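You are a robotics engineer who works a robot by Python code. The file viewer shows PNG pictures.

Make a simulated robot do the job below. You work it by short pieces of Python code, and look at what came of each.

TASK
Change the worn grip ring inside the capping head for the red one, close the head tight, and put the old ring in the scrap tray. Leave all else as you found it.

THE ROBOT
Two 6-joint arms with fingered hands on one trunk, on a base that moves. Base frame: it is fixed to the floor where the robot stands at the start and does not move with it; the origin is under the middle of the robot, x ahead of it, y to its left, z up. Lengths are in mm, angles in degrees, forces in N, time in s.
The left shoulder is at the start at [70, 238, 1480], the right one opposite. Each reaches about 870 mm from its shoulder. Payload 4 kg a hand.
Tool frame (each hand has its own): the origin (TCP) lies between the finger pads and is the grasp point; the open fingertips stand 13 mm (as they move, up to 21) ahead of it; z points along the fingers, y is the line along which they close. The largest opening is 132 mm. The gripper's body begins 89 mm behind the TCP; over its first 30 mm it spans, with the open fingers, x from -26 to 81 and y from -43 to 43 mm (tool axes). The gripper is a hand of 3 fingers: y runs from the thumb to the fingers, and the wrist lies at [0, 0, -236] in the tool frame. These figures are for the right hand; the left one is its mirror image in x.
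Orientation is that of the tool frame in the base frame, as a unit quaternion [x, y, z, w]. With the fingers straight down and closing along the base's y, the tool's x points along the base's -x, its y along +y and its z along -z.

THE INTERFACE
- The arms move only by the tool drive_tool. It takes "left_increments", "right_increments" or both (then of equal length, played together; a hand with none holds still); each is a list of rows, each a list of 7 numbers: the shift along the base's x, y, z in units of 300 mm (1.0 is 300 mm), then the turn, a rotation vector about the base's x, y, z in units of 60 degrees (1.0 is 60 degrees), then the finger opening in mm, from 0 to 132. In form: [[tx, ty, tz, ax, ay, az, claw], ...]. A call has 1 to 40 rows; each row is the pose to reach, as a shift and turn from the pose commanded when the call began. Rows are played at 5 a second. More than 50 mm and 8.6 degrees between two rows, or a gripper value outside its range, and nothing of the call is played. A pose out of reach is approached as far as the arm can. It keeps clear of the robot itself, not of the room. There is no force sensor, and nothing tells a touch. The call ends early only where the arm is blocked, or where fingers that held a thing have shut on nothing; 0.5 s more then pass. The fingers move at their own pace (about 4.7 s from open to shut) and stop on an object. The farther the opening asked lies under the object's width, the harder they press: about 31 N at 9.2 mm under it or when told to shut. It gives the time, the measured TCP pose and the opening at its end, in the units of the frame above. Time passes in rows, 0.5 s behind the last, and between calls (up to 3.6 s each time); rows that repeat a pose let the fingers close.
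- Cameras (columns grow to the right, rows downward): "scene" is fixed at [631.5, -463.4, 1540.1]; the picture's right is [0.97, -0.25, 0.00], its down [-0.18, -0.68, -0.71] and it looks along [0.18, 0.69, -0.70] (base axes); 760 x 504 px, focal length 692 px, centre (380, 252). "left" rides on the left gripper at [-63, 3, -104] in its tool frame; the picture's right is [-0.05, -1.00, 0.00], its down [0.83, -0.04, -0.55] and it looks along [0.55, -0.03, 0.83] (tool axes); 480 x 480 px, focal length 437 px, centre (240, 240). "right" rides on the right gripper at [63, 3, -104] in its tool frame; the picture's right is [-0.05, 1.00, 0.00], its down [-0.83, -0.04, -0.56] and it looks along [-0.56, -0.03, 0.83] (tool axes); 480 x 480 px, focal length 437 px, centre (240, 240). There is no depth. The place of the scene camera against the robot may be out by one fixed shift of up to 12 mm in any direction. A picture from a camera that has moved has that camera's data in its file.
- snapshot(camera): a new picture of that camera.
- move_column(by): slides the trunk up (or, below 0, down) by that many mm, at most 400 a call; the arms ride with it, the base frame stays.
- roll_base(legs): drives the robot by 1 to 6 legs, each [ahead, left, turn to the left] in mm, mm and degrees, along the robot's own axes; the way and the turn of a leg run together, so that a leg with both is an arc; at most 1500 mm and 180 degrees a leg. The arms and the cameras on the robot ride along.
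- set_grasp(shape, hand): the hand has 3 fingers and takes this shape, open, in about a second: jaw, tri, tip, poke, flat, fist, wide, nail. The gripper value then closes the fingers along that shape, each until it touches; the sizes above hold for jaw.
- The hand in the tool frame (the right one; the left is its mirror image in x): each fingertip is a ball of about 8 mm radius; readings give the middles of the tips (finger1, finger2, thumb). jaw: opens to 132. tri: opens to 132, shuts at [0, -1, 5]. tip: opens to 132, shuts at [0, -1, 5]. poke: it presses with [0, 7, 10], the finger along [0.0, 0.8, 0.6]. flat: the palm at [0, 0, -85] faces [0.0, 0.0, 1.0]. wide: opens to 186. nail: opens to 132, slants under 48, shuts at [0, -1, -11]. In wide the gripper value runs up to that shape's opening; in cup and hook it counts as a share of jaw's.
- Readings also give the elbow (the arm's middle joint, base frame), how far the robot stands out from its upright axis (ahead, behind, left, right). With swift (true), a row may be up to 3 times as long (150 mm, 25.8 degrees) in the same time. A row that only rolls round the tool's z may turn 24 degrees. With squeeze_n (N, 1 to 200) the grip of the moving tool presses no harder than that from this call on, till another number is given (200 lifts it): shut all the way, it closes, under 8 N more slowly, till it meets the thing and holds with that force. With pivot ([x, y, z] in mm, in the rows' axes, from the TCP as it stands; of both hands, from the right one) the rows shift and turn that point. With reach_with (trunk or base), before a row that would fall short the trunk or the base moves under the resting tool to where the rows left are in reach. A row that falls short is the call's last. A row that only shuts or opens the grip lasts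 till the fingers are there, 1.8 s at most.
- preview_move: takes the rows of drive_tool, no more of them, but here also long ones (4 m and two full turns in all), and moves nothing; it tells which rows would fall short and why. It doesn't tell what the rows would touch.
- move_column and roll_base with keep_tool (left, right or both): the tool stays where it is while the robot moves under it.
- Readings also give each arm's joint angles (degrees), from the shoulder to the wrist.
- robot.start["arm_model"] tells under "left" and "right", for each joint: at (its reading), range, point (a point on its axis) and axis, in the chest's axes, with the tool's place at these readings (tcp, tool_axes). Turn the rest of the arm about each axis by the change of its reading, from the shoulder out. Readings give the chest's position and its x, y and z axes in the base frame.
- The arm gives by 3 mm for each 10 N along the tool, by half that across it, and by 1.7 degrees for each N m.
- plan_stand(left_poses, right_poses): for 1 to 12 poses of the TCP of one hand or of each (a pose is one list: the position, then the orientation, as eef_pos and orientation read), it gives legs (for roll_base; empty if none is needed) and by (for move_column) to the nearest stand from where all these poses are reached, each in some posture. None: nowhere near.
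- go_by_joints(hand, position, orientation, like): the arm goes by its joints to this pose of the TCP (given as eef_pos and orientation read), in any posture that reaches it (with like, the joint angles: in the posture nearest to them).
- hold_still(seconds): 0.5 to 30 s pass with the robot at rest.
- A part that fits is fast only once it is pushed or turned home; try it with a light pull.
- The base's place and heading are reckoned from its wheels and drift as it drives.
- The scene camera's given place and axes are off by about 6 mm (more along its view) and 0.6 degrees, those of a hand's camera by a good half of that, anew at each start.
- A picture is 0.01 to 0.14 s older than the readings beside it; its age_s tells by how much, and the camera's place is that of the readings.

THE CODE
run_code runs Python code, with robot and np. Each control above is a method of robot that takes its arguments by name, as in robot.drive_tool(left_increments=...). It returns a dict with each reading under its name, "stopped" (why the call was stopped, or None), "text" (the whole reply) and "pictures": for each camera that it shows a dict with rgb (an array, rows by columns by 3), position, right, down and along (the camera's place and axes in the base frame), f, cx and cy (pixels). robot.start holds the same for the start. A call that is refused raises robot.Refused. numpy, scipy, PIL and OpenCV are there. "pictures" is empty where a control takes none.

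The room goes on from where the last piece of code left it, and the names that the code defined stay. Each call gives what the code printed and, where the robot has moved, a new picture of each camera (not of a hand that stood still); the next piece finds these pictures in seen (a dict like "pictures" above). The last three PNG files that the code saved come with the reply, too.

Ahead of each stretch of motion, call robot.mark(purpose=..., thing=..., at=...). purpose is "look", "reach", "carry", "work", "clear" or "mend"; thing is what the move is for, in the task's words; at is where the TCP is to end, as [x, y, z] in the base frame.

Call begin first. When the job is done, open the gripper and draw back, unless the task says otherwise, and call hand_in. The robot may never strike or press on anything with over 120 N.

Request:
begin()

```text
The code runs in /workdir/runs/start0.
clock: 0.0
left_eef_pos: [588.5, 197.4, 1056.3]
left_orientation: [-0.001, 1.0, 0.001, -0.001]
left_gripper_width: 131.8
left_shape: jaw
left_fingertips: [[-11.7, 73.7, 5.9], [12.5, 74.1, 4.0], [0.1, -75.9, 4.2]]
left_joint angles: [34.2, -5.1, 0.0, 72.3, -4.4, -106.5, 91.6]
left_elbow: [271.9, 208.6, 1233.7]
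right_eef_pos: [568.5, -249.9, 1090.5]
right_orientation: [-0.001, 1.0, 0.0, -0.001]
right_gripper_width: 131.8
right_shape: jaw
right_fingertips: [[11.6, 74.2, 4.6], [-12.3, 74.1, 5.1], [-0.8, -74.7, 3.6]]
right_joint angles: [32.1, 1.7, 0.0, 82.6, 1.6, -114.6, -90.2]
right_elbow: [265.3, -247.2, 1225.1]
trunk travel left (down, up): [-925.0, 15.0]
robot x, y, heading: [-2.3, 0.7, -0.0]
stands out: [676.0, 235.0, 297.0, 335.0]
chest position: [6.0, -1.0, 1479.6]
chest axes: [[1.0, 0.0, -0.0032], [0.0, 1.0, 0.0002], [0.0032, -0.0002, 1.0]]
at 0 s; pictures: scene, right, left
```

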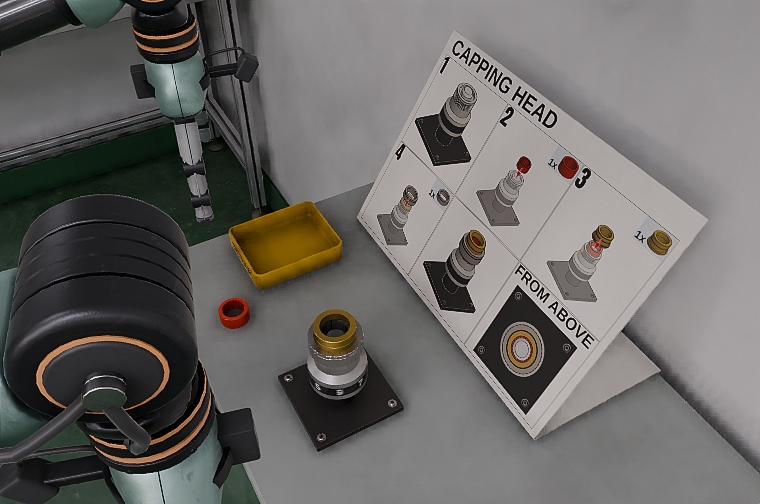

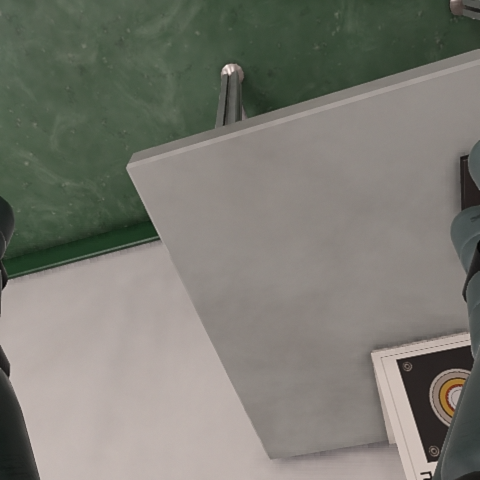

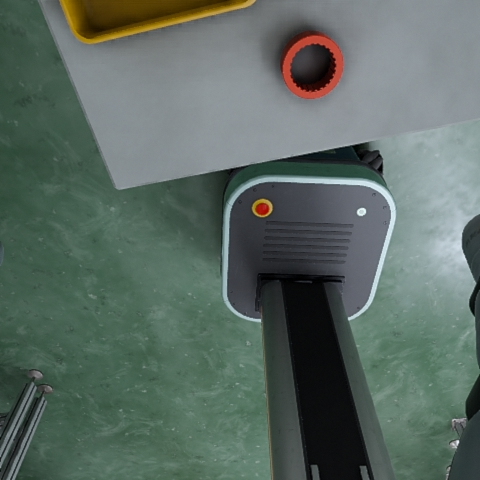

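```python
import numpy as np, cv2, os
from PIL import Image
print(robot.start.keys())
P=robot.start['pictures']
for k,v in P.items():
    print(k,{a:(b if a!='rgb' else b.shape) for a,b in v.items()})
print(robot.start['arm_model'])
def crop(img,x0,y0,x1,y1,s,name):
    im=Image.fromarray(img[y0:y1,x0:x1]).resize(((x1-x0)*s,(y1-y0)*s),Image.BICUBIC); im.save(name)
s=P['scene']['rgb']
crop(s,350,20,600,260,5,'a.png')
crop(s,410,190,710,440,4,'b.png')
crop(s,200,270,420,460,6,'c.png')
print(os.listdir('.'))
```

```text
dict_keys(['stopped', 'text', 'clock', 'left_eef_pos', 'left_orientation', 'left_gripper_width', 'left_shape', 'left_fingertips', 'left_joint angles', 'left_elbow', 'right_eef_pos', 'right_orientation', 'right_gripper_width', 'right_shape', 'right_fingertips', 'right_joint angles', 'right_elbow', 'trunk travel left (down, up)', 'robot x, y, heading', 'stands out', 'chest position', 'chest axes', 'pictures', 'arm_model'])
scene {'position': array([ 631.5, -463.4, 1540.1]), 'right': array([ 0.9678, -0.2516,  0.    ]), 'down': array([-0.1765, -0.6788, -0.7128]), 'along': array([ 0.1793,  0.6899, -0.7014]), 'f': 692.4, 'cx': 380.0, 'cy': 252.0, 'age_s': 0.096, 'rgb': (504, 760, 3)}
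right {'position': array([ 506.1, -246.2, 1192.9]), 'right': array([ 5.380e-02,  9.985e-01, -4.000e-04]), 'down': array([ 0.8306, -0.0445,  0.5551]), 'along': array([ 0.5543, -0.0302, -0.8318]), 'f': 437.0, 'cx': 240.0, 'cy': 240.0, 'age_s': 0.034, 'rgb': (480, 480, 3)}
left {'position': array([ 653.4,  200. , 1157.8]), 'right': array([ 5.340e-02, -9.986e-01,  3.000e-04]), 'down': array([-0.8293, -0.0441,  0.5571]), 'along': array([-0.5562, -0.03  , -0.8304]), 'f': 437.0, 'cx': 240.0, 'cy': 240.0, 'age_s': 0.04, 'rgb': (480, 480, 3)}
{'left': {'at': [34.2, -5.12, 0.0, 72.33, -4.42, -106.47, 91.61], 'range': [[-66.0, 170.0], [-23.0, 147.0], [0.0, 0.0], [2.0, 144.0], [-164.0, 164.0], [-115.0, 115.0], [-172.0, 172.0]], 'point': [[65.3, 168.1, 0.6], [65.3, 237.9, 0.6], [119.4, 229.3, -78.4], [270.3, 209.3, -246.0], [375.5, 204.0, -245.4], [580.8, 198.2, -183.5], [581.1, 198.2, -238.5]], 'axis': [[0.0, -1.0, 0.0002], [0.8253, 0.0001, 0.5647], [0.0, 0.0, 0.0], [-0.0504, -0.996, 0.0738], [-0.9571, 0.027, -0.2885], [-0.0282, -0.9996, 0.0], [-0.0052, 0.0001, 1.0]], 'slides': [False, False, False, False, False, False, False], 'tcp': [582.0, 198.2, -419.8], 'tool_axes': [[-1.0, 0.0001, -0.0052], [0.0001, 1.0, -0.0001], [0.0052, -0.0001, -1.0]]}, 'right': {'at': [32.09, 1.75, 0.0, 82.61, 1.64, -114.57, -90.23], 'range': [[-66.0, 170.0], [-23.0, 147.0], [0.0, 0.0], [2.0, 144.0], [-164.0, 164.0], [-115.0, 115.0], [-172.0, 172.0]], 'point': [[65.3, -167.6, 0.7], [65.3, -237.4, 0.7], [116.6, -240.4, -80.6], [261.7, -247.3, -254.2], [365.8, -248.6, -238.9], [560.4, -249.4, -148.6], [560.7, -249.4, -203.6]], 'axis': [[0.0, -1.0, 0.0002], [-0.8456, -0.0001, -0.5339], [0.0, 0.0, 0.0], [-0.0163, -0.9995, 0.026], [0.9072, -0.0039, 0.4208], [-0.0042, -1.0, 0.0], [0.0054, 0.0, -1.0]], 'slides':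 [False, False, False, False, False, False, False], 'tcp': [561.7, -249.4, -385.0], 'tool_axes': [[-1.0, 0.0002, -0.0054], [0.0002, 1.0, 0.0], [0.0054, 0.0, -1.0]]}}
['now.json', '.link', '.new', 'a.png', '.mark', 'c.png', '.shown', 'printed.txt', 'pics', 'b.png']
at 0 s; pictures: a.png, b.png, c.png
```

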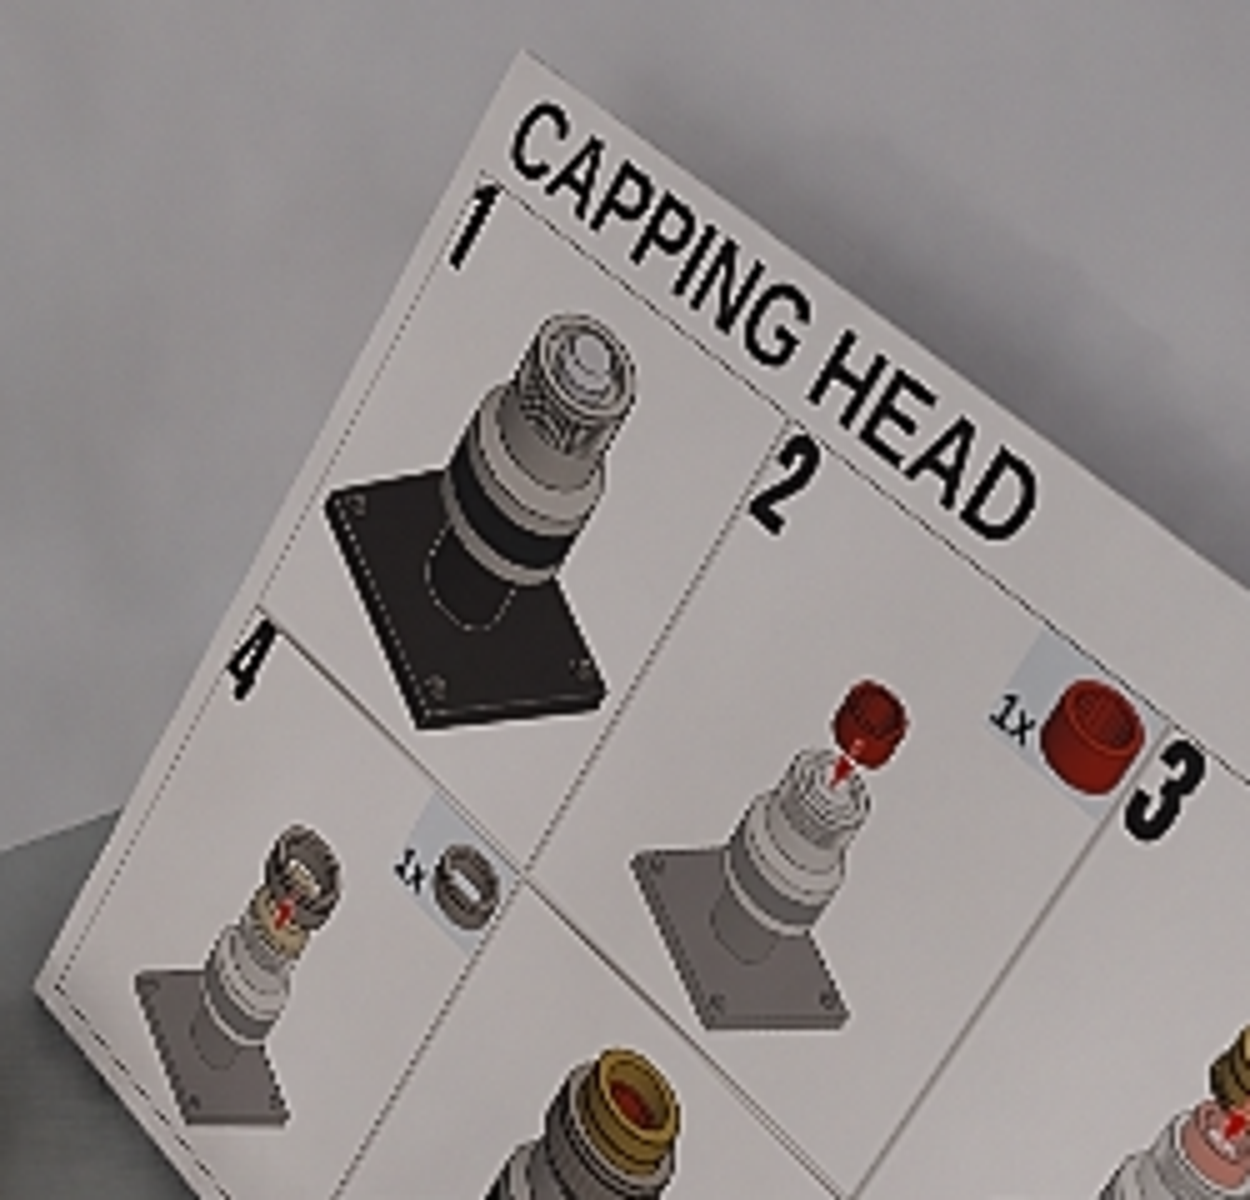

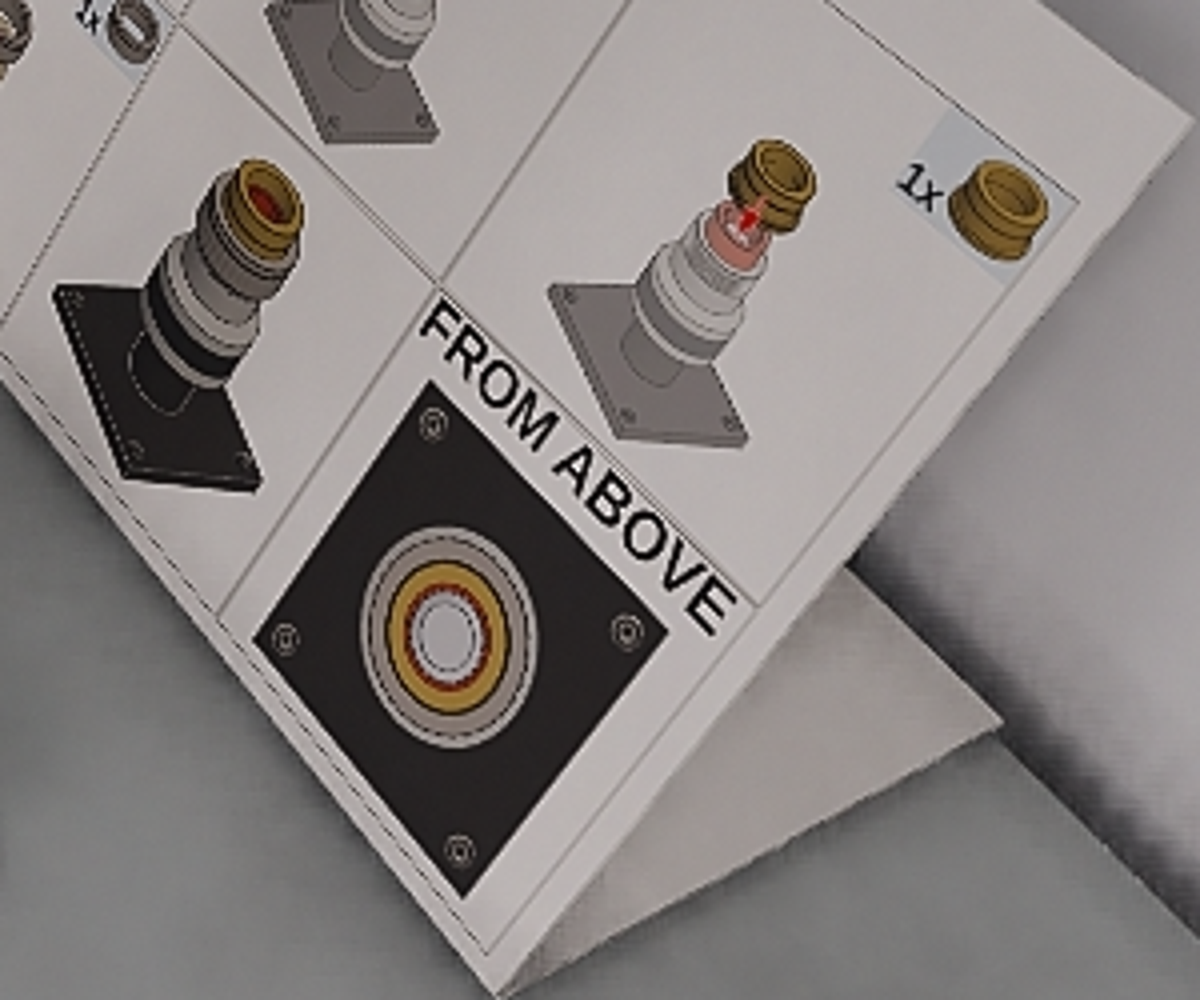

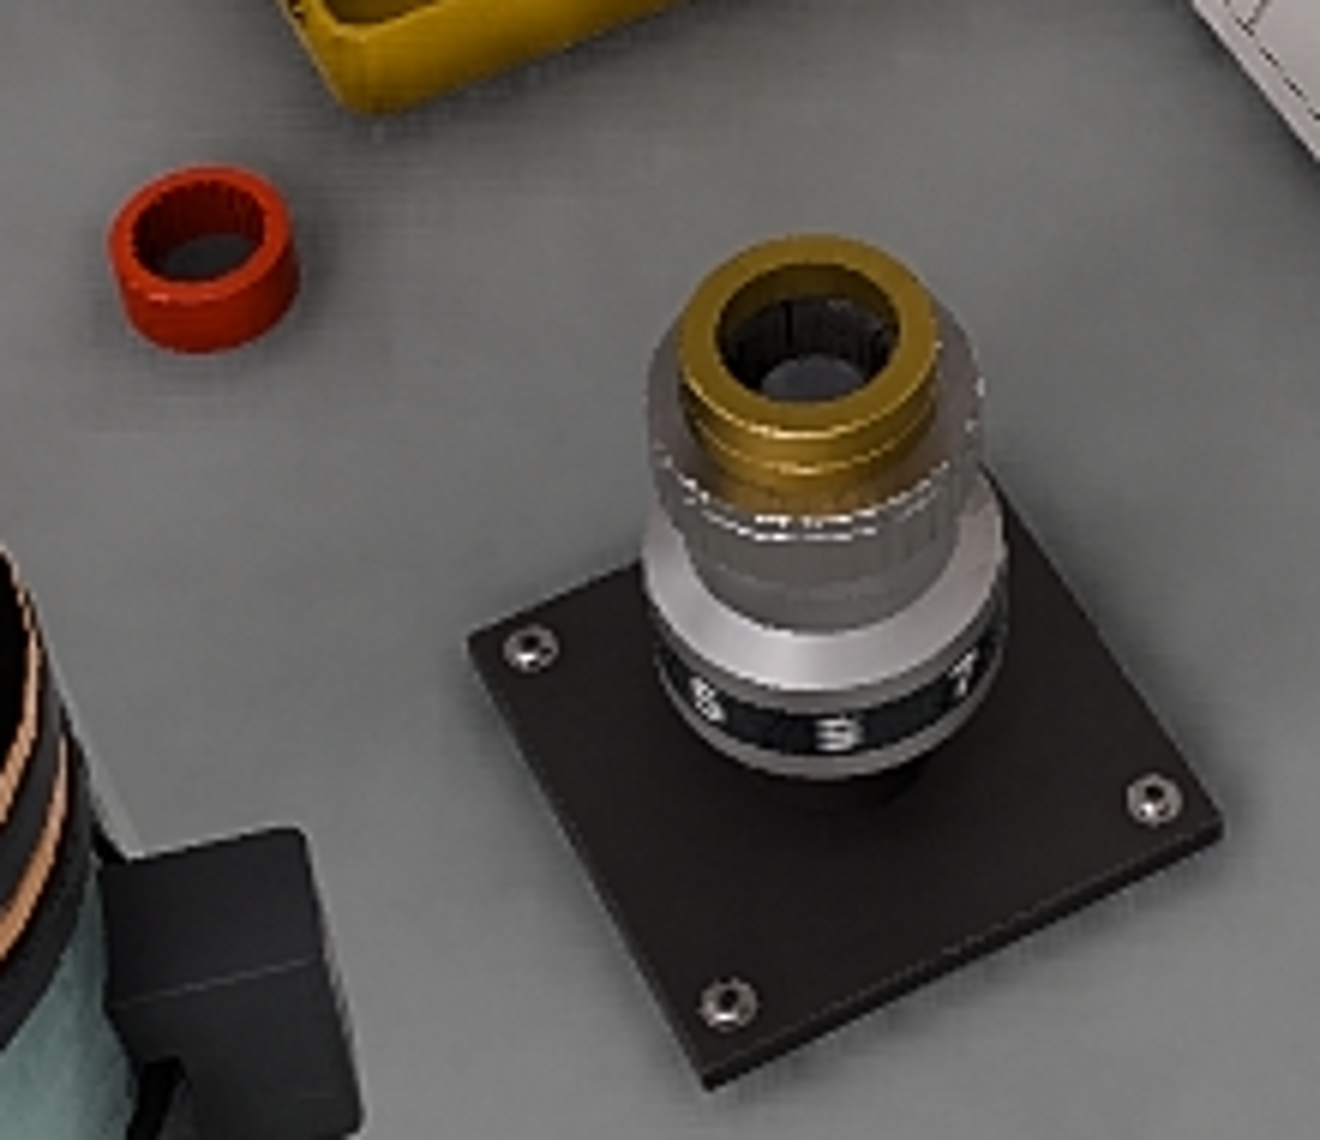

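```python
def snap(cam,n=1):
    ps=[robot.snapshot(camera=cam)['pictures'][cam] for _ in range(n)]
    p=dict(ps[-1]); p['rgb']=np.mean([q['rgb'].astype(float) for q in ps],0).round().astype(np.uint8); return p
S0=snap('scene',6); L0=snap('left',3); R0=snap('right',3)
def ray(p,u,v):
    d=np.array(p['along'])+np.array(p['right'])*(u-p['cx'])/p['f']+np.array(p['down'])*(v-p['cy'])/p['f']
    return np.array(p['position'],float),d/np.linalg.norm(d)
def onz(p,u,v,z):
    o,d=ray(p,u,v); return o+d*(z-o[2])/d[2]
def proj(p,X):
    X=np.atleast_2d(X)-np.array(p['position']); z=X@np.array(p['along'])
    return np.stack([p['cx']+p['f']*(X@np.array(p['right']))/z,p['cy']+p['f']*(X@np.array(p['down']))/z],1)
def tri(*obs):
    A=np.zeros((3,3));b=np.zeros(3);rs=[]
    for p,u,v in obs:
        o,d=ray(p,u,v);M=np.eye(3)-np.outer(d,d);A+=M;b+=M@o;rs.append((o,M))
    X=np.linalg.solve(A,b);return X,[np.linalg.norm(M@(X-o)) for o,M in rs]
print(tri((S0,233.5,308.5),(L0,313,65)))
src=np.float32([[455,30],[708,220],[534,439],[357,218]])
dst=np.float32([[0,0],[1500,0],[1500,1100],[0,1100]])
H=cv2.getPerspectiveTransform(src,dst)
Image.fromarray(cv2.warpPerspective(S0['rgb'],H,(1500,1100),flags=cv2.INTER_CUBIC)).save('a.png')
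crop(S0['rgb'],290,295,390,415,10,'b.png')
crop(L0['rgb'],0,0,400,200,4,'c.png')
```

```text
(array([594.6314573 , 149.77544509, 863.33817926]), [np.float64(1.3646238755663516), np.float64(1.36462387556648)])
at 0 s; pictures: a.png, b.png, c.png
```

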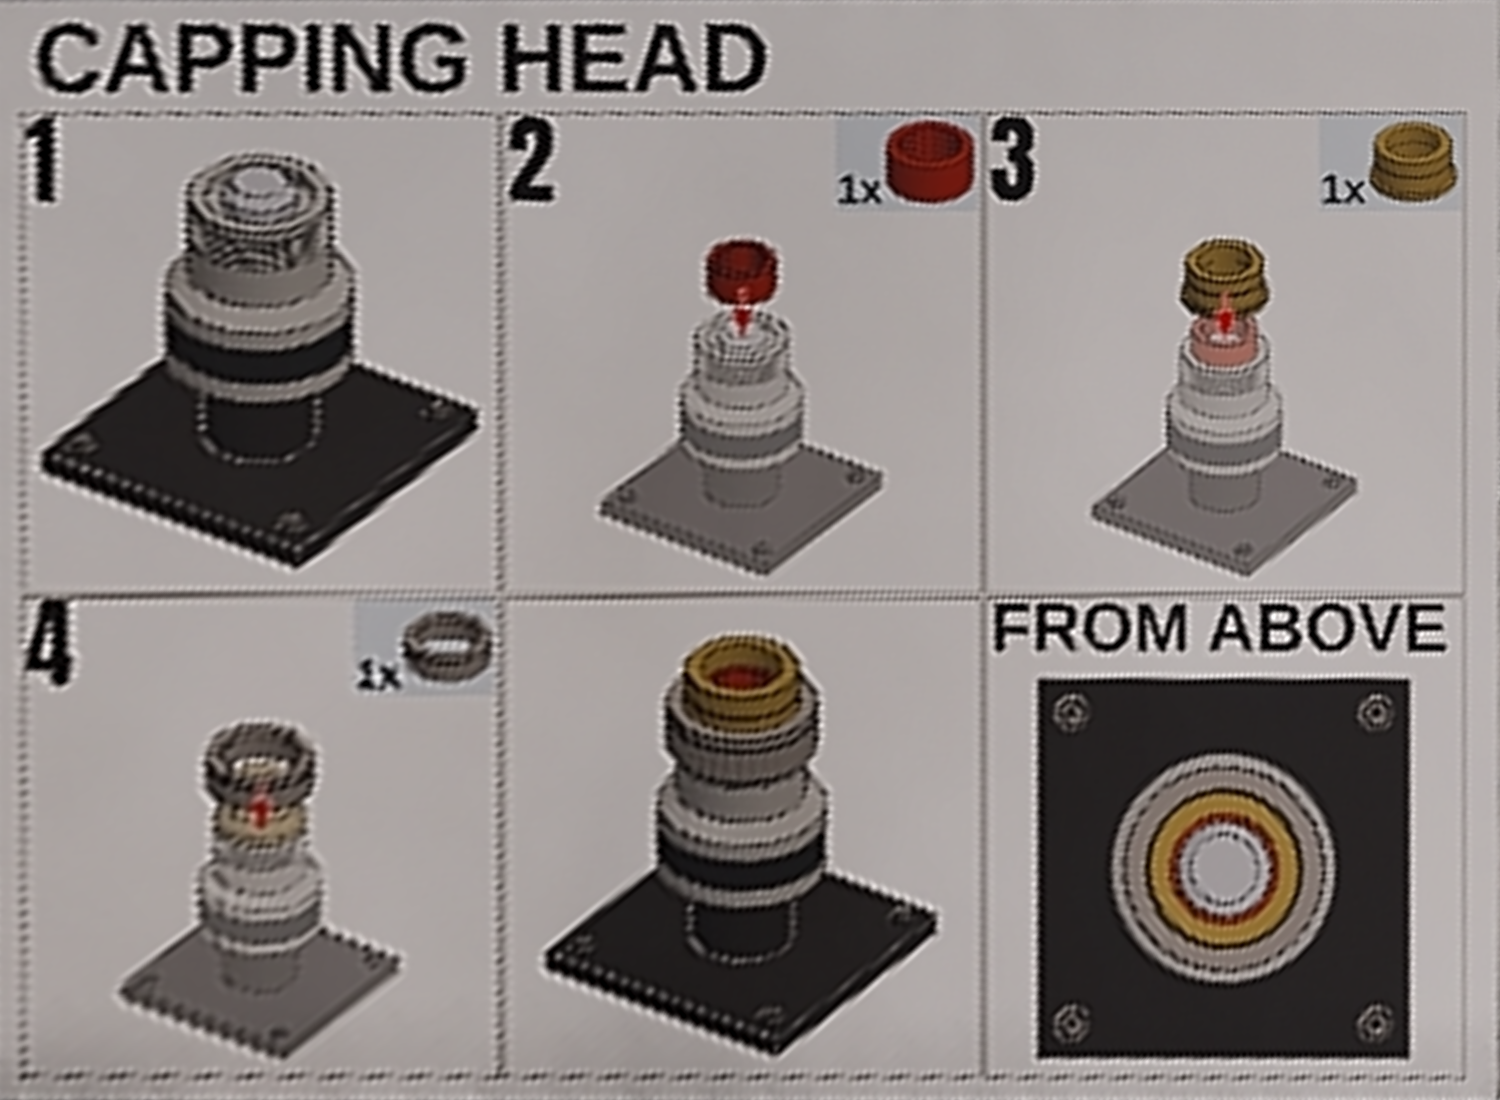

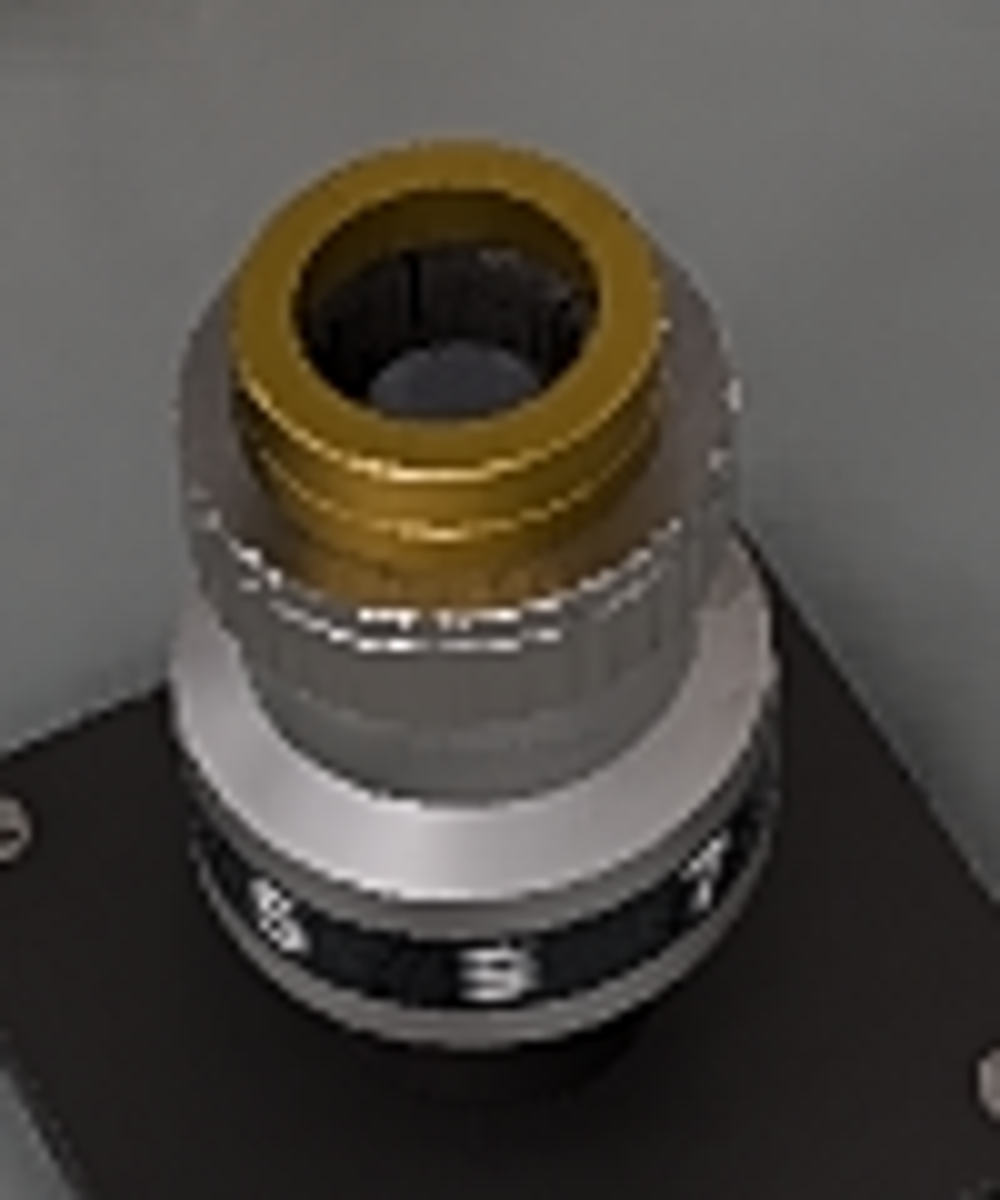

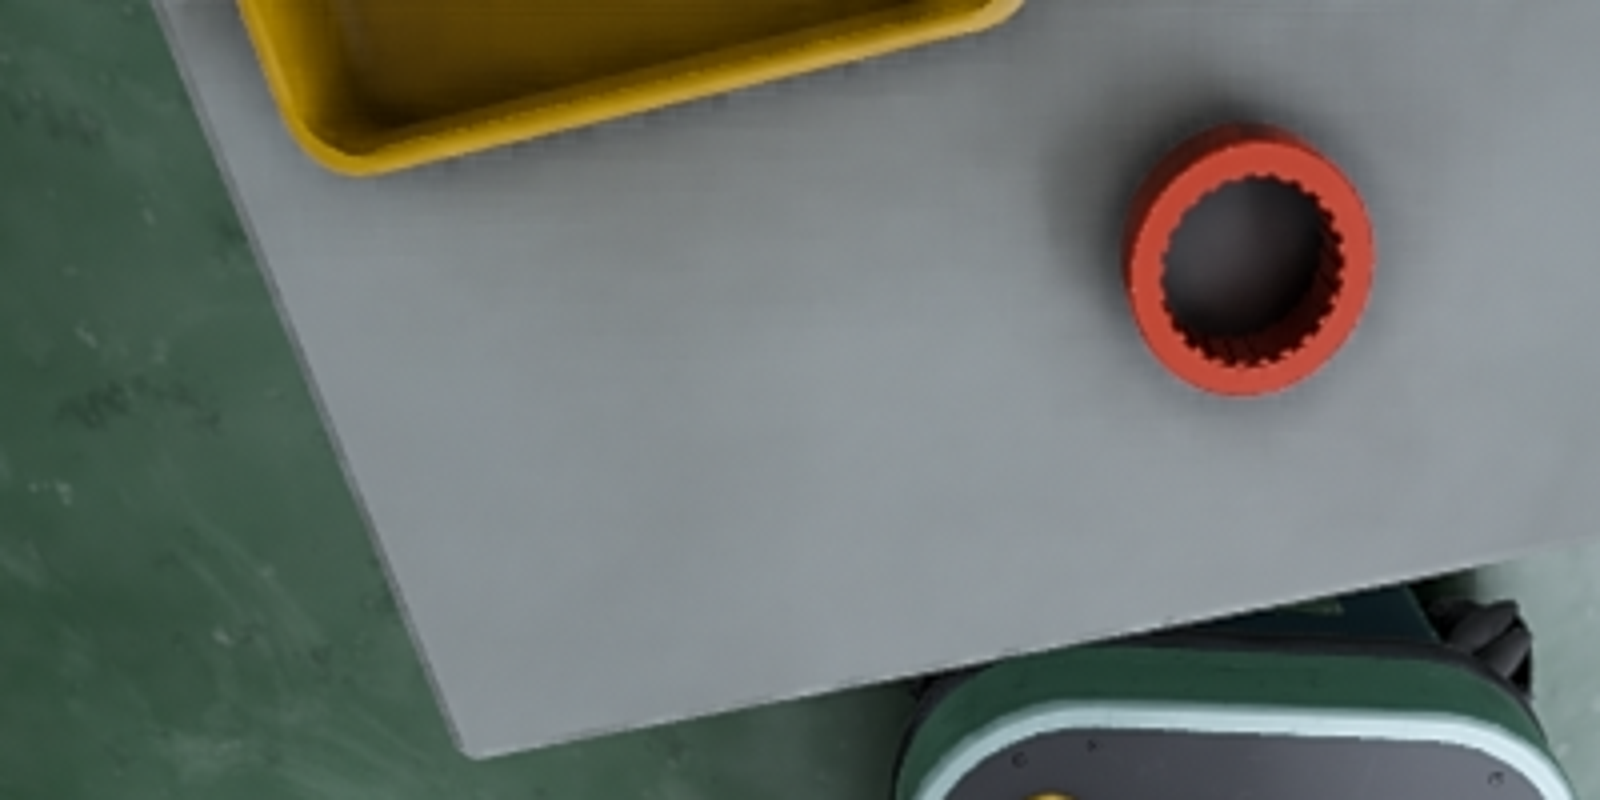

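```python
np.set_printoptions(precision=1,suppress=True)
print('card corner',tri((S0,534,439),(R0,371,352)))
print('plate corner',tri((S0,318,448.5),(R0,462,156)))
for z in (843,851):
  print(z)
  pc=[onz(S0,200+u/6-.5,270+v/6-.5,z) for u,v in [(530,648),(727,1002),(1153,798)]]
  print(pc,(pc[0]+pc[2])/2,np.linalg.norm(pc[0]-pc[1]),np.linalg.norm(pc[2]-pc[1]))
  pc=[onz(S0,200+u/6-.5,270+v/6-.5,z) for u,v in [(468,635),(707,1072),(1222,820)]]
  print(pc,(pc[0]+pc[2])/2,np.linalg.norm(pc[0]-pc[1]),np.linalg.norm(pc[2]-pc[1]))
for z in (940,950,960,970,980,990):
  print(z,onz(S0,290+44.8-.5,295+30.5-.5,z),np.linalg.norm(onz(S0,290+23,295+30.5,z)-onz(S0,290+66.5,295+30.5,z)))
print('tray',[onz(S0,u,v,875) for u,v in [(228,230),(310,200),(344,243),(256,277)]])
print('table',onz(L0,117,189,843),onz(L0,479,119,843),onz(R0,127,166,843),onz(R0,271,458,843),onz(R0,479,57,843))
print('card',onz(S0,534,439,843),onz(S0,357,218,843),onz(S0,661,371,843))
crop(R0['rgb'],340,130,480,480,3,'a.png')
```

```text
card corner (array([ 900. , -115.5,  846.9]), [np.float64(1.3675847948687798), np.float64(1.3675847948688484)])
plate corner (array([664.2, -63.4, 842.2]), [np.float64(1.2389870977895303), np.float64(1.2389870977896127)])
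843
[array([647. ,  40.5, 843. ]), array([670.1, -48.4, 843. ]), array([759.5, -25.3, 843. ])] [703.3   7.6 843. ] 91.84752411106854 92.35279565495586
[array([635.4,  46.8, 843. ]), array([663.7, -61.8, 843. ]), array([771.2, -33.6, 843. ])] [703.3   6.6 843. ] 112.24564089521229 111.18705236040803
851
[array([646.8,  34.7, 851. ]), array([669.6, -53.2, 851. ]), array([758. , -30.4, 851. ])] [702.4   2.2 851. ] 90.7934713311394 91.29294432051361
[array([635.3,  40.9, 851. ]), array([663.3, -66.5, 851. ]), array([769.6, -38.5, 851. ])] [702.5   1.2 851. ] 110.95749697445243 109.91105692376576
940 [706.3  27.3 940. ] 48.51600487631184
950 [705.1  19.1 950. ] 47.707539539262775
960 [703.8  10.9 960. ] 46.89907420221375
970 [702.6   2.7 970. ] 46.09060886516471
980 [701.3  -5.4 980. ] 45.28214352811571
990 [700.1 -13.6 990. ] 44.47367819106667
tray [array([604.5, 287.9, 875. ]), array([728.7, 323.3, 875. ]), array([757.6, 220.6, 875. ]), array([631.1, 186.4, 875. ])]
table [486.6 290.1 843. ] [558.3  19.7 843. ] [ 657.2 -352.4  843. ] [1119.3 -234.6  843. ] [583.6 -70.5 843. ]
card [ 902. -112.  843.] [794.5 301.9 843. ] [1089.9  -64.8  843. ]
at 0 s; pictures: a.png
```

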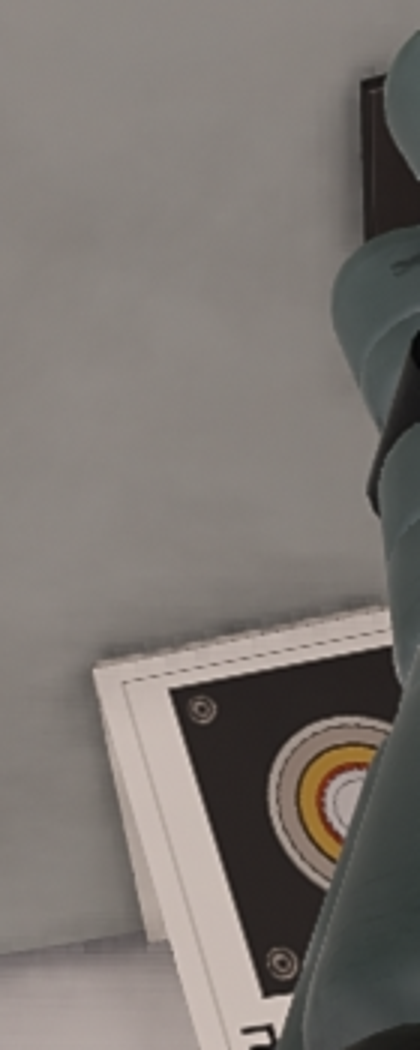

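```python
from scipy.spatial.transform import Rotation as Rot
from scipy.optimize import least_squares
print('leg',onz(R0,232,72,0),onz(R0,458,8,0))
for z in (200,300): print('base front',onz(L0,300,163,z),onz(L0,226,190,z),onz(L0,392,195,z))
print('wheel',onz(L0,372,152,80))
def Rdown(yaw): # tool z down; yaw 0 = start orientation, + = ccw seen from above
    return Rot.from_euler('z',yaw,degrees=True)*Rot.from_quat([0,1,0,0])
def pose(p,yaw): return list(map(float,p))+list(map(float,Rdown(yaw).as_quat()))
print(robot.plan_stand(left_poses=[pose([702,2,950],0),pose([595,150,858],0),pose([680,254,880],0),pose([702,2,1030],0)],right_poses=[pose([702,2,948],0),pose([702,2,1040],0)]))
AM=robot.start['arm_model']
def fk(hand,q):
    m=AM[hand];R=np.eye(3);t=np.zeros(3)
    for i in range(7):
        a=np.array(m['axis'][i])
        if np.linalg.norm(a)<.5: continue
        Ri=Rot.from_rotvec(a/np.linalg.norm(a)*np.radians(q[i]-m['at'][i])).as_matrix();p=np.array(m['point'][i])
        t=t+R@(p-Ri@p);R=R@Ri
    return R@np.array(m['tcp'])+t,R@np.array(m['tool_axes']).T
def ik(hand,p,Rm,chest,q0=None):
    q0=np.array(AM[hand]['at'] if q0 is None else q0,float)
    def f(q):
        a,b=fk(hand,q);return np.r_[a+chest-p,300*Rot.from_matrix(b@Rm.T).as_rotvec(),q[2]]
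    r=least_squares(f,q0);return r.x,r.cost
for dx,dz in ((150,0),(180,0),(200,0),(150,-40),(180,-30)):
    ch=np.array([6+dx,-1,1479.6+dz]);print(dx,dz)
    for h,p in (('right',[702,2,948]),('right',[702,2,1050]),('right',[680,-180,1000]),('left',[702,2,945]),('left',[595,150,858]),('left',[595,150,1000]),('left',[680,254,870])):
        q,c=ik(h,np.array(p),Rdown(0).as_matrix(),ch);print('  ',h,p,q,round(c,2))
```

```text
leg [ 773.2 -282.     0. ] [654.5 274.2   0. ]
base front [238.   35.6 200. ] [157.4 207.5 200. ] [ 165.4 -202.3  200. ]
base front [281.3  52.8 300. ] [209.2 206.8 300. ] [ 216.4 -160.3  300. ]
wheel [ 226.8 -169.1   80. ]
{'stopped': None, 'text': 'legs: None\nby: None', 'legs': None, 'by': None, 'pictures': {}}
150 0
   right [702, 2, 948] [ 34.9 -24.9   0.   43.1 -20.4 -81.4 -71.9] 0.0
   right [702, 2, 1050] [ 32.5 -29.6   0.   63.9 -25.  -99.3 -77.3] 0.0
   right [680, -180, 1000] [  21.4   -8.4    0.    80.9   -8.  -102.6  -88.6] 0.0
   left [702, 2, 945] [ 34.5 -24.3   0.   43.5 -20.1 -81.3 107.6] 0.0
   left [595, 150, 858] [  6.7 -11.5  -0.   73.9 -11.5 -81.1  93.2] 0.0
   left [595, 150, 1000] [   5.9  -17.1    0.   100.   -17.7 -105.6   87. ] 0.0
   left [680, 254, 870] [ 23.4   1.9  -0.   54.9   1.7 -78.5  88.9] 0.0
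180 0
   right [702, 2, 948] [ 26.  -27.4   0.   55.7 -24.4 -85.2 -74.9] 0.0
   right [702, 2, 1050] [  25.3  -33.1    0.    73.2  -30.1 -101.1  -80.7] 0.0
   right [680, -180, 1000] [  15.9   -9.4   -0.    88.7   -9.3 -104.7  -89.8] 0.0
   left [702, 2, 945] [ 25.7 -26.8  -0.   56.  -24.  -85.  104.6] 0.0
   left [595, 150, 858] [  0.9 -12.5  -0.   80.5 -12.6 -81.9  92.1] 0.0
   left [595, 150, 1000] [   0.4  -19.4   -0.   106.1  -20.2 -105.7   84.5] 0.0
   left [680, 254, 870] [ 16.6   2.   -0.   64.8   2.  -81.6  89.1] 0.0
200 0
   right [702, 2, 948] [ 20.9 -29.2   0.   62.3 -27.1 -86.6 -76.9] 0.0
   right [702, 2, 1050] [  20.7  -35.7    0.    78.6  -33.8 -101.5  -83.3] 0.0
   right [680, -180, 1000] [  12.2  -10.2   -0.    93.5  -10.3 -105.8  -90.6] 0.0
   left [702, 2, 945] [ 20.6 -28.5  -0.   62.6 -26.6 -86.4 102.7] 0.0
   left [595, 150, 858] [ -2.8 -13.2   0.   84.5 -13.3 -82.   91.3] 0.0
   left [595, 150, 1000] [  -3.4  -21.1   -0.   109.8  -21.9 -105.3   82.7] 0.0
   left [680, 254, 870] [ 12.4   2.2  -0.   70.4   2.1 -83.   89.3] 0.0
150 -40
   right [702, 2, 948] [ 32.7 -26.8   0.   53.3 -22.3 -89.2 -74.4] 0.0
   right [702, 2, 1050] [  33.8  -31.3    0.    68.6  -26.5 -105.2  -78.7] 0.0
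   right [680, -180, 1000] [  22.8   -9.1    0.    86.2   -8.8 -109.2  -89.4] 0.0
   left [702, 2, 945] [ 32.3 -26.2   0.   53.8 -21.9 -89.2 105.2] 0.0
   left [595, 150, 858] [  5.3 -12.9   0.   82.8 -12.8 -88.4  91.6] 0.0
   left [595, 150, 1000] [   7.7  -19.    -0.   105.   -20.3 -112.    84.8] 0.0
   left [680, 254, 870] [ 21.3   2.    0.   65.4   1.9 -86.9  89.1] 0.0
180 -30
   right [702, 2, 948] [ 25.  -29.1  -0.   62.  -26.1 -90.3 -76.8] 0.0
   right [702, 2, 1050] [  26.4  -34.6    0.    76.5  -31.8 -105.3  -82.1] 0.0
   right [680, -180, 1000] [  17.   -10.    -0.    92.6  -10.2 -109.7  -90.5] 0.0
   left [702, 2, 945] [ 24.7 -28.4   0.   62.4 -25.6 -90.2 102.7] 0.0
   left [595, 150, 858] [ -0.1 -13.7   0.   87.1 -13.7 -87.2  90.7] 0.0
   left [595, 150, 1000] [   1.7  -21.1   -0.   110.   -22.6 -110.4   82.5] 0.0
   left [680, 254, 870] [ 15.4   2.2  -0.   72.    2.1 -87.5  89.3] 0.0
at 0 s; pictures: scene
```

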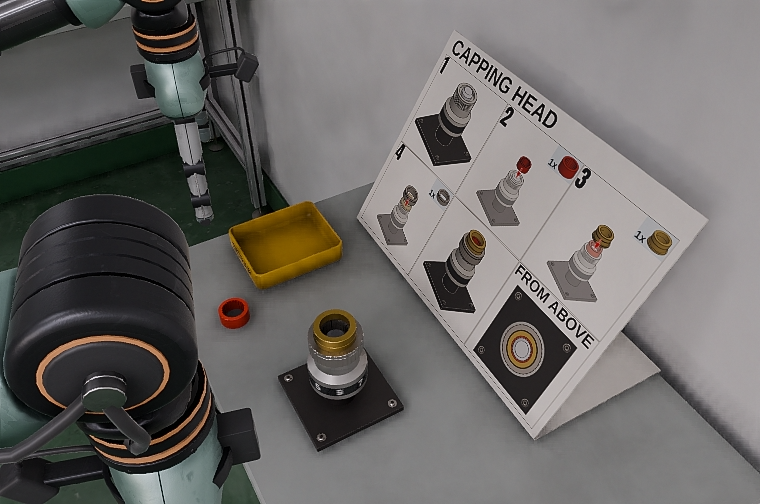

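```python
ch=np.array([6+185,-1-215,1479.6])
for p in ([702,2,945],[702,2,1030],[595,150,858],[620,120,1000],[675,240,865],[718,-134,855],[718,-134,1010],[689,128,860]):
    q,c=ik('left',np.array(p),Rdown(15).as_matrix(),ch);print('  ',p,q,round(c,2))
print(onz(L0,479,125,0),onz(L0,460,300,0),onz(L0,455,430,0),onz(R0,0,0,0),onz(R0,0,250,0))
print(robot.plan_stand(left_poses=[pose(p,15) for p in ([702,2,945],[702,2,1030],[595,150,858],[675,240,865],[718,-134,855],[718,-134,1010])]))
```

```text
[702, 2, 945] [ 18.1  -2.7   0.   76.3  -2.6 -94.6 105.6] 0.0
   [702, 2, 1030] [  19.9   -3.2   -0.    89.2   -3.2 -109.3  105. ] 0.0
   [595, 150, 858] [  0.6  18.2  -0.   78.9  18.5 -80.2 101.5] 0.0
   [620, 120, 1000] [   4.    20.    -0.   101.5   20.7 -105.   109. ] 0.0
   [675, 240, 865] [ 22.   23.2   0.   48.   22.4 -73.2  89. ] 0.0
   [718, -134, 855] [ 31.3 -15.2  -0.   35.9 -13.9 -68.9 118.2] 0.0
   [718, -134, 1010] [  23.7  -21.2   -0.    75.2  -19.7 -100.   110.4] 0.0
   [689, 128, 860] [ 19.6  11.8   0.   56.7  11.4 -77.1  98.4] 0.0
[ 287.4 -469.1    0. ] [-334.5 -627.6    0. ] [-1099.9  -864.2     0. ] [ 578.1 -827.9    0. ] [ 1298.2 -1090.5     0. ]
{'stopped': None, 'text': 'legs: [[225.0, -150.0, 0.0], [0.0, 0.0, -30.0]]\nby: 0.0', 'legs': [[225.0, -150.0, 0.0], [0.0, 0.0, -30.0]], 'by': 0.0, 'pictures': {}}
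at 0 s; pictures: scene
```

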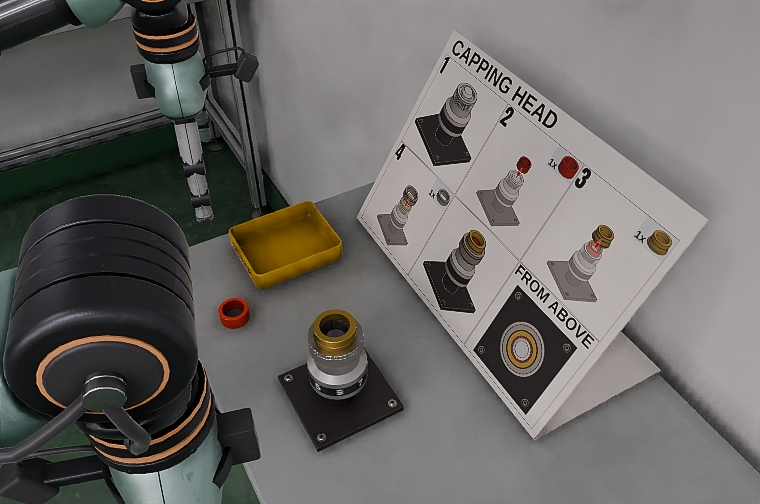

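```python
robot.mark(purpose="reach",thing="capping head",at=[783,-28,1056])
r=robot.roll_base(legs=[[195,-225,0]])
print(r['text'])
```

```text
clock: 2.7
left_eef_pos: [778.6, -23.2, 1055.8]
left_orientation: [-0.001, 1.0, 0.001, -0.002]
left_gripper_width: 131.8
left_shape: jaw
left_fingertips: [[-11.7, 73.7, 5.9], [12.5, 74.1, 4.0], [0.1, -75.9, 4.2]]
left_joint angles: [34.2, -5.1, 0.0, 72.4, -4.5, -106.6, 91.6]
left_elbow: [460.9, -12.6, 1231.7]
right_eef_pos: [757.6, -470.6, 1088.7]
right_orientation: [-0.001, 1.0, 0.001, -0.001]
right_gripper_width: 131.8
right_shape: jaw
right_fingertips: [[11.6, 74.2, 4.6], [-12.3, 74.1, 5.1], [-0.8, -74.7, 3.6]]
right_joint angles: [32.1, 1.8, 0.0, 82.6, 1.7, -114.6, -90.2]
right_elbow: [454.9, -469.9, 1221.3]
trunk travel left (down, up): [-925.0, 15.0]
robot x, y, heading: [188.6, -220.6, 0.1]
stands out: [676.0, 271.0, 296.0, 336.0]
chest position: [194.4, -221.4, 1478.7]
chest axes: [[1.0, -0.0004, -0.0037], [0.0004, 1.0, 0.0006], [0.0037, -0.0006, 1.0]]
at 3 s; pictures: scene, right, left
```

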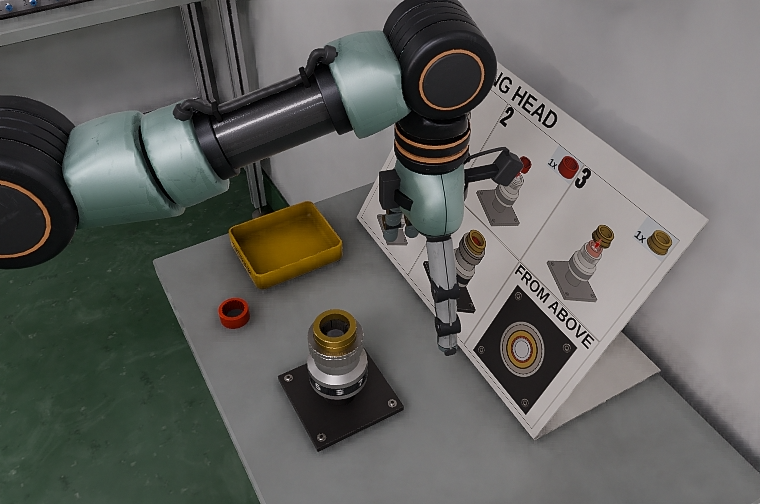

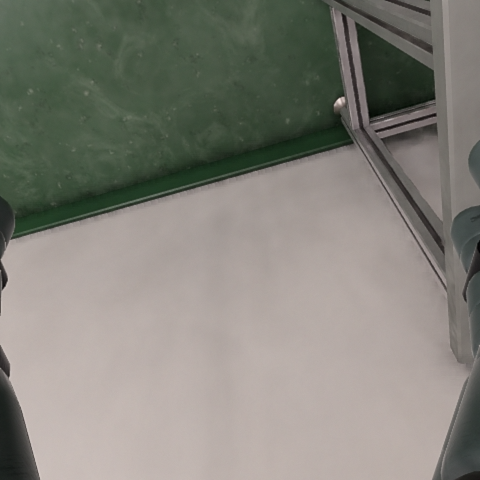

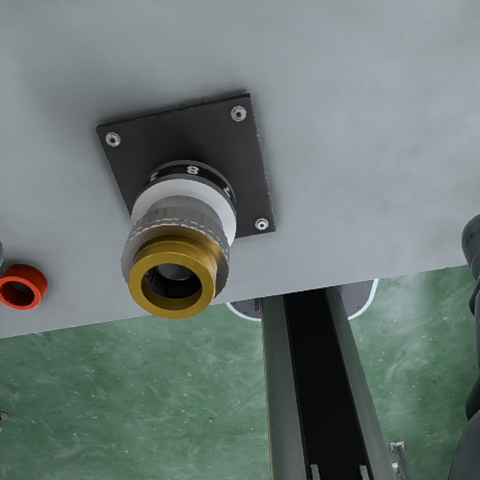

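```python
r1=r
L1=snap('left',5); S1=snap('scene',5)
print({k:v for k,v in L1.items() if k!='rgb'})
im=L1['rgb']
crop(im,105,145,255,325,7,'a.png')
crop(im,85,85,285,245,6,'b.png')
print('brass top',tri((S0,334.3,325),(L1,172,284)))
print('screw',tri((S0,200+1153/6-.5,270+798/6-.5),(L1,238.5,113.5)),tri((S0,200+727/6-.5,270+1002/6-.5),(L1,261.5,223.5)))
print('red',tri((S0,233.5,308.5),(L1,17,293)),tri((L0,313,65),(L1,17,293)))
```

```text
{'position': array([ 842.8,  -21.2, 1159.5]), 'right': array([ 0.1, -1. ,  0. ]), 'down': array([-0.8, -0. ,  0.6]), 'along': array([-0.6, -0. , -0.8]), 'f': 437.0, 'cx': 240.0, 'cy': 240.0, 'age_s': 0.028}
brass top (array([698.7,   2. , 979.7]), [np.float64(6.43247952775279), np.float64(6.4324795277529425)])
screw (array([752.2, -29.1, 856.8]), [np.float64(6.59574310942047), np.float64(6.595743109420494)]) (array([664.9, -52.3, 859.1]), [np.float64(6.6342276252257575), np.float64(6.634227625225565)])
red (array([594.7, 147.8, 875.3]), [np.float64(7.046207739492807), np.float64(7.046207739492641)]) (array([596. , 152.2, 881.9]), [np.float64(1.311538975953892), np.float64(1.3115389759539278)])
at 3 s; pictures: a.png, b.png
```

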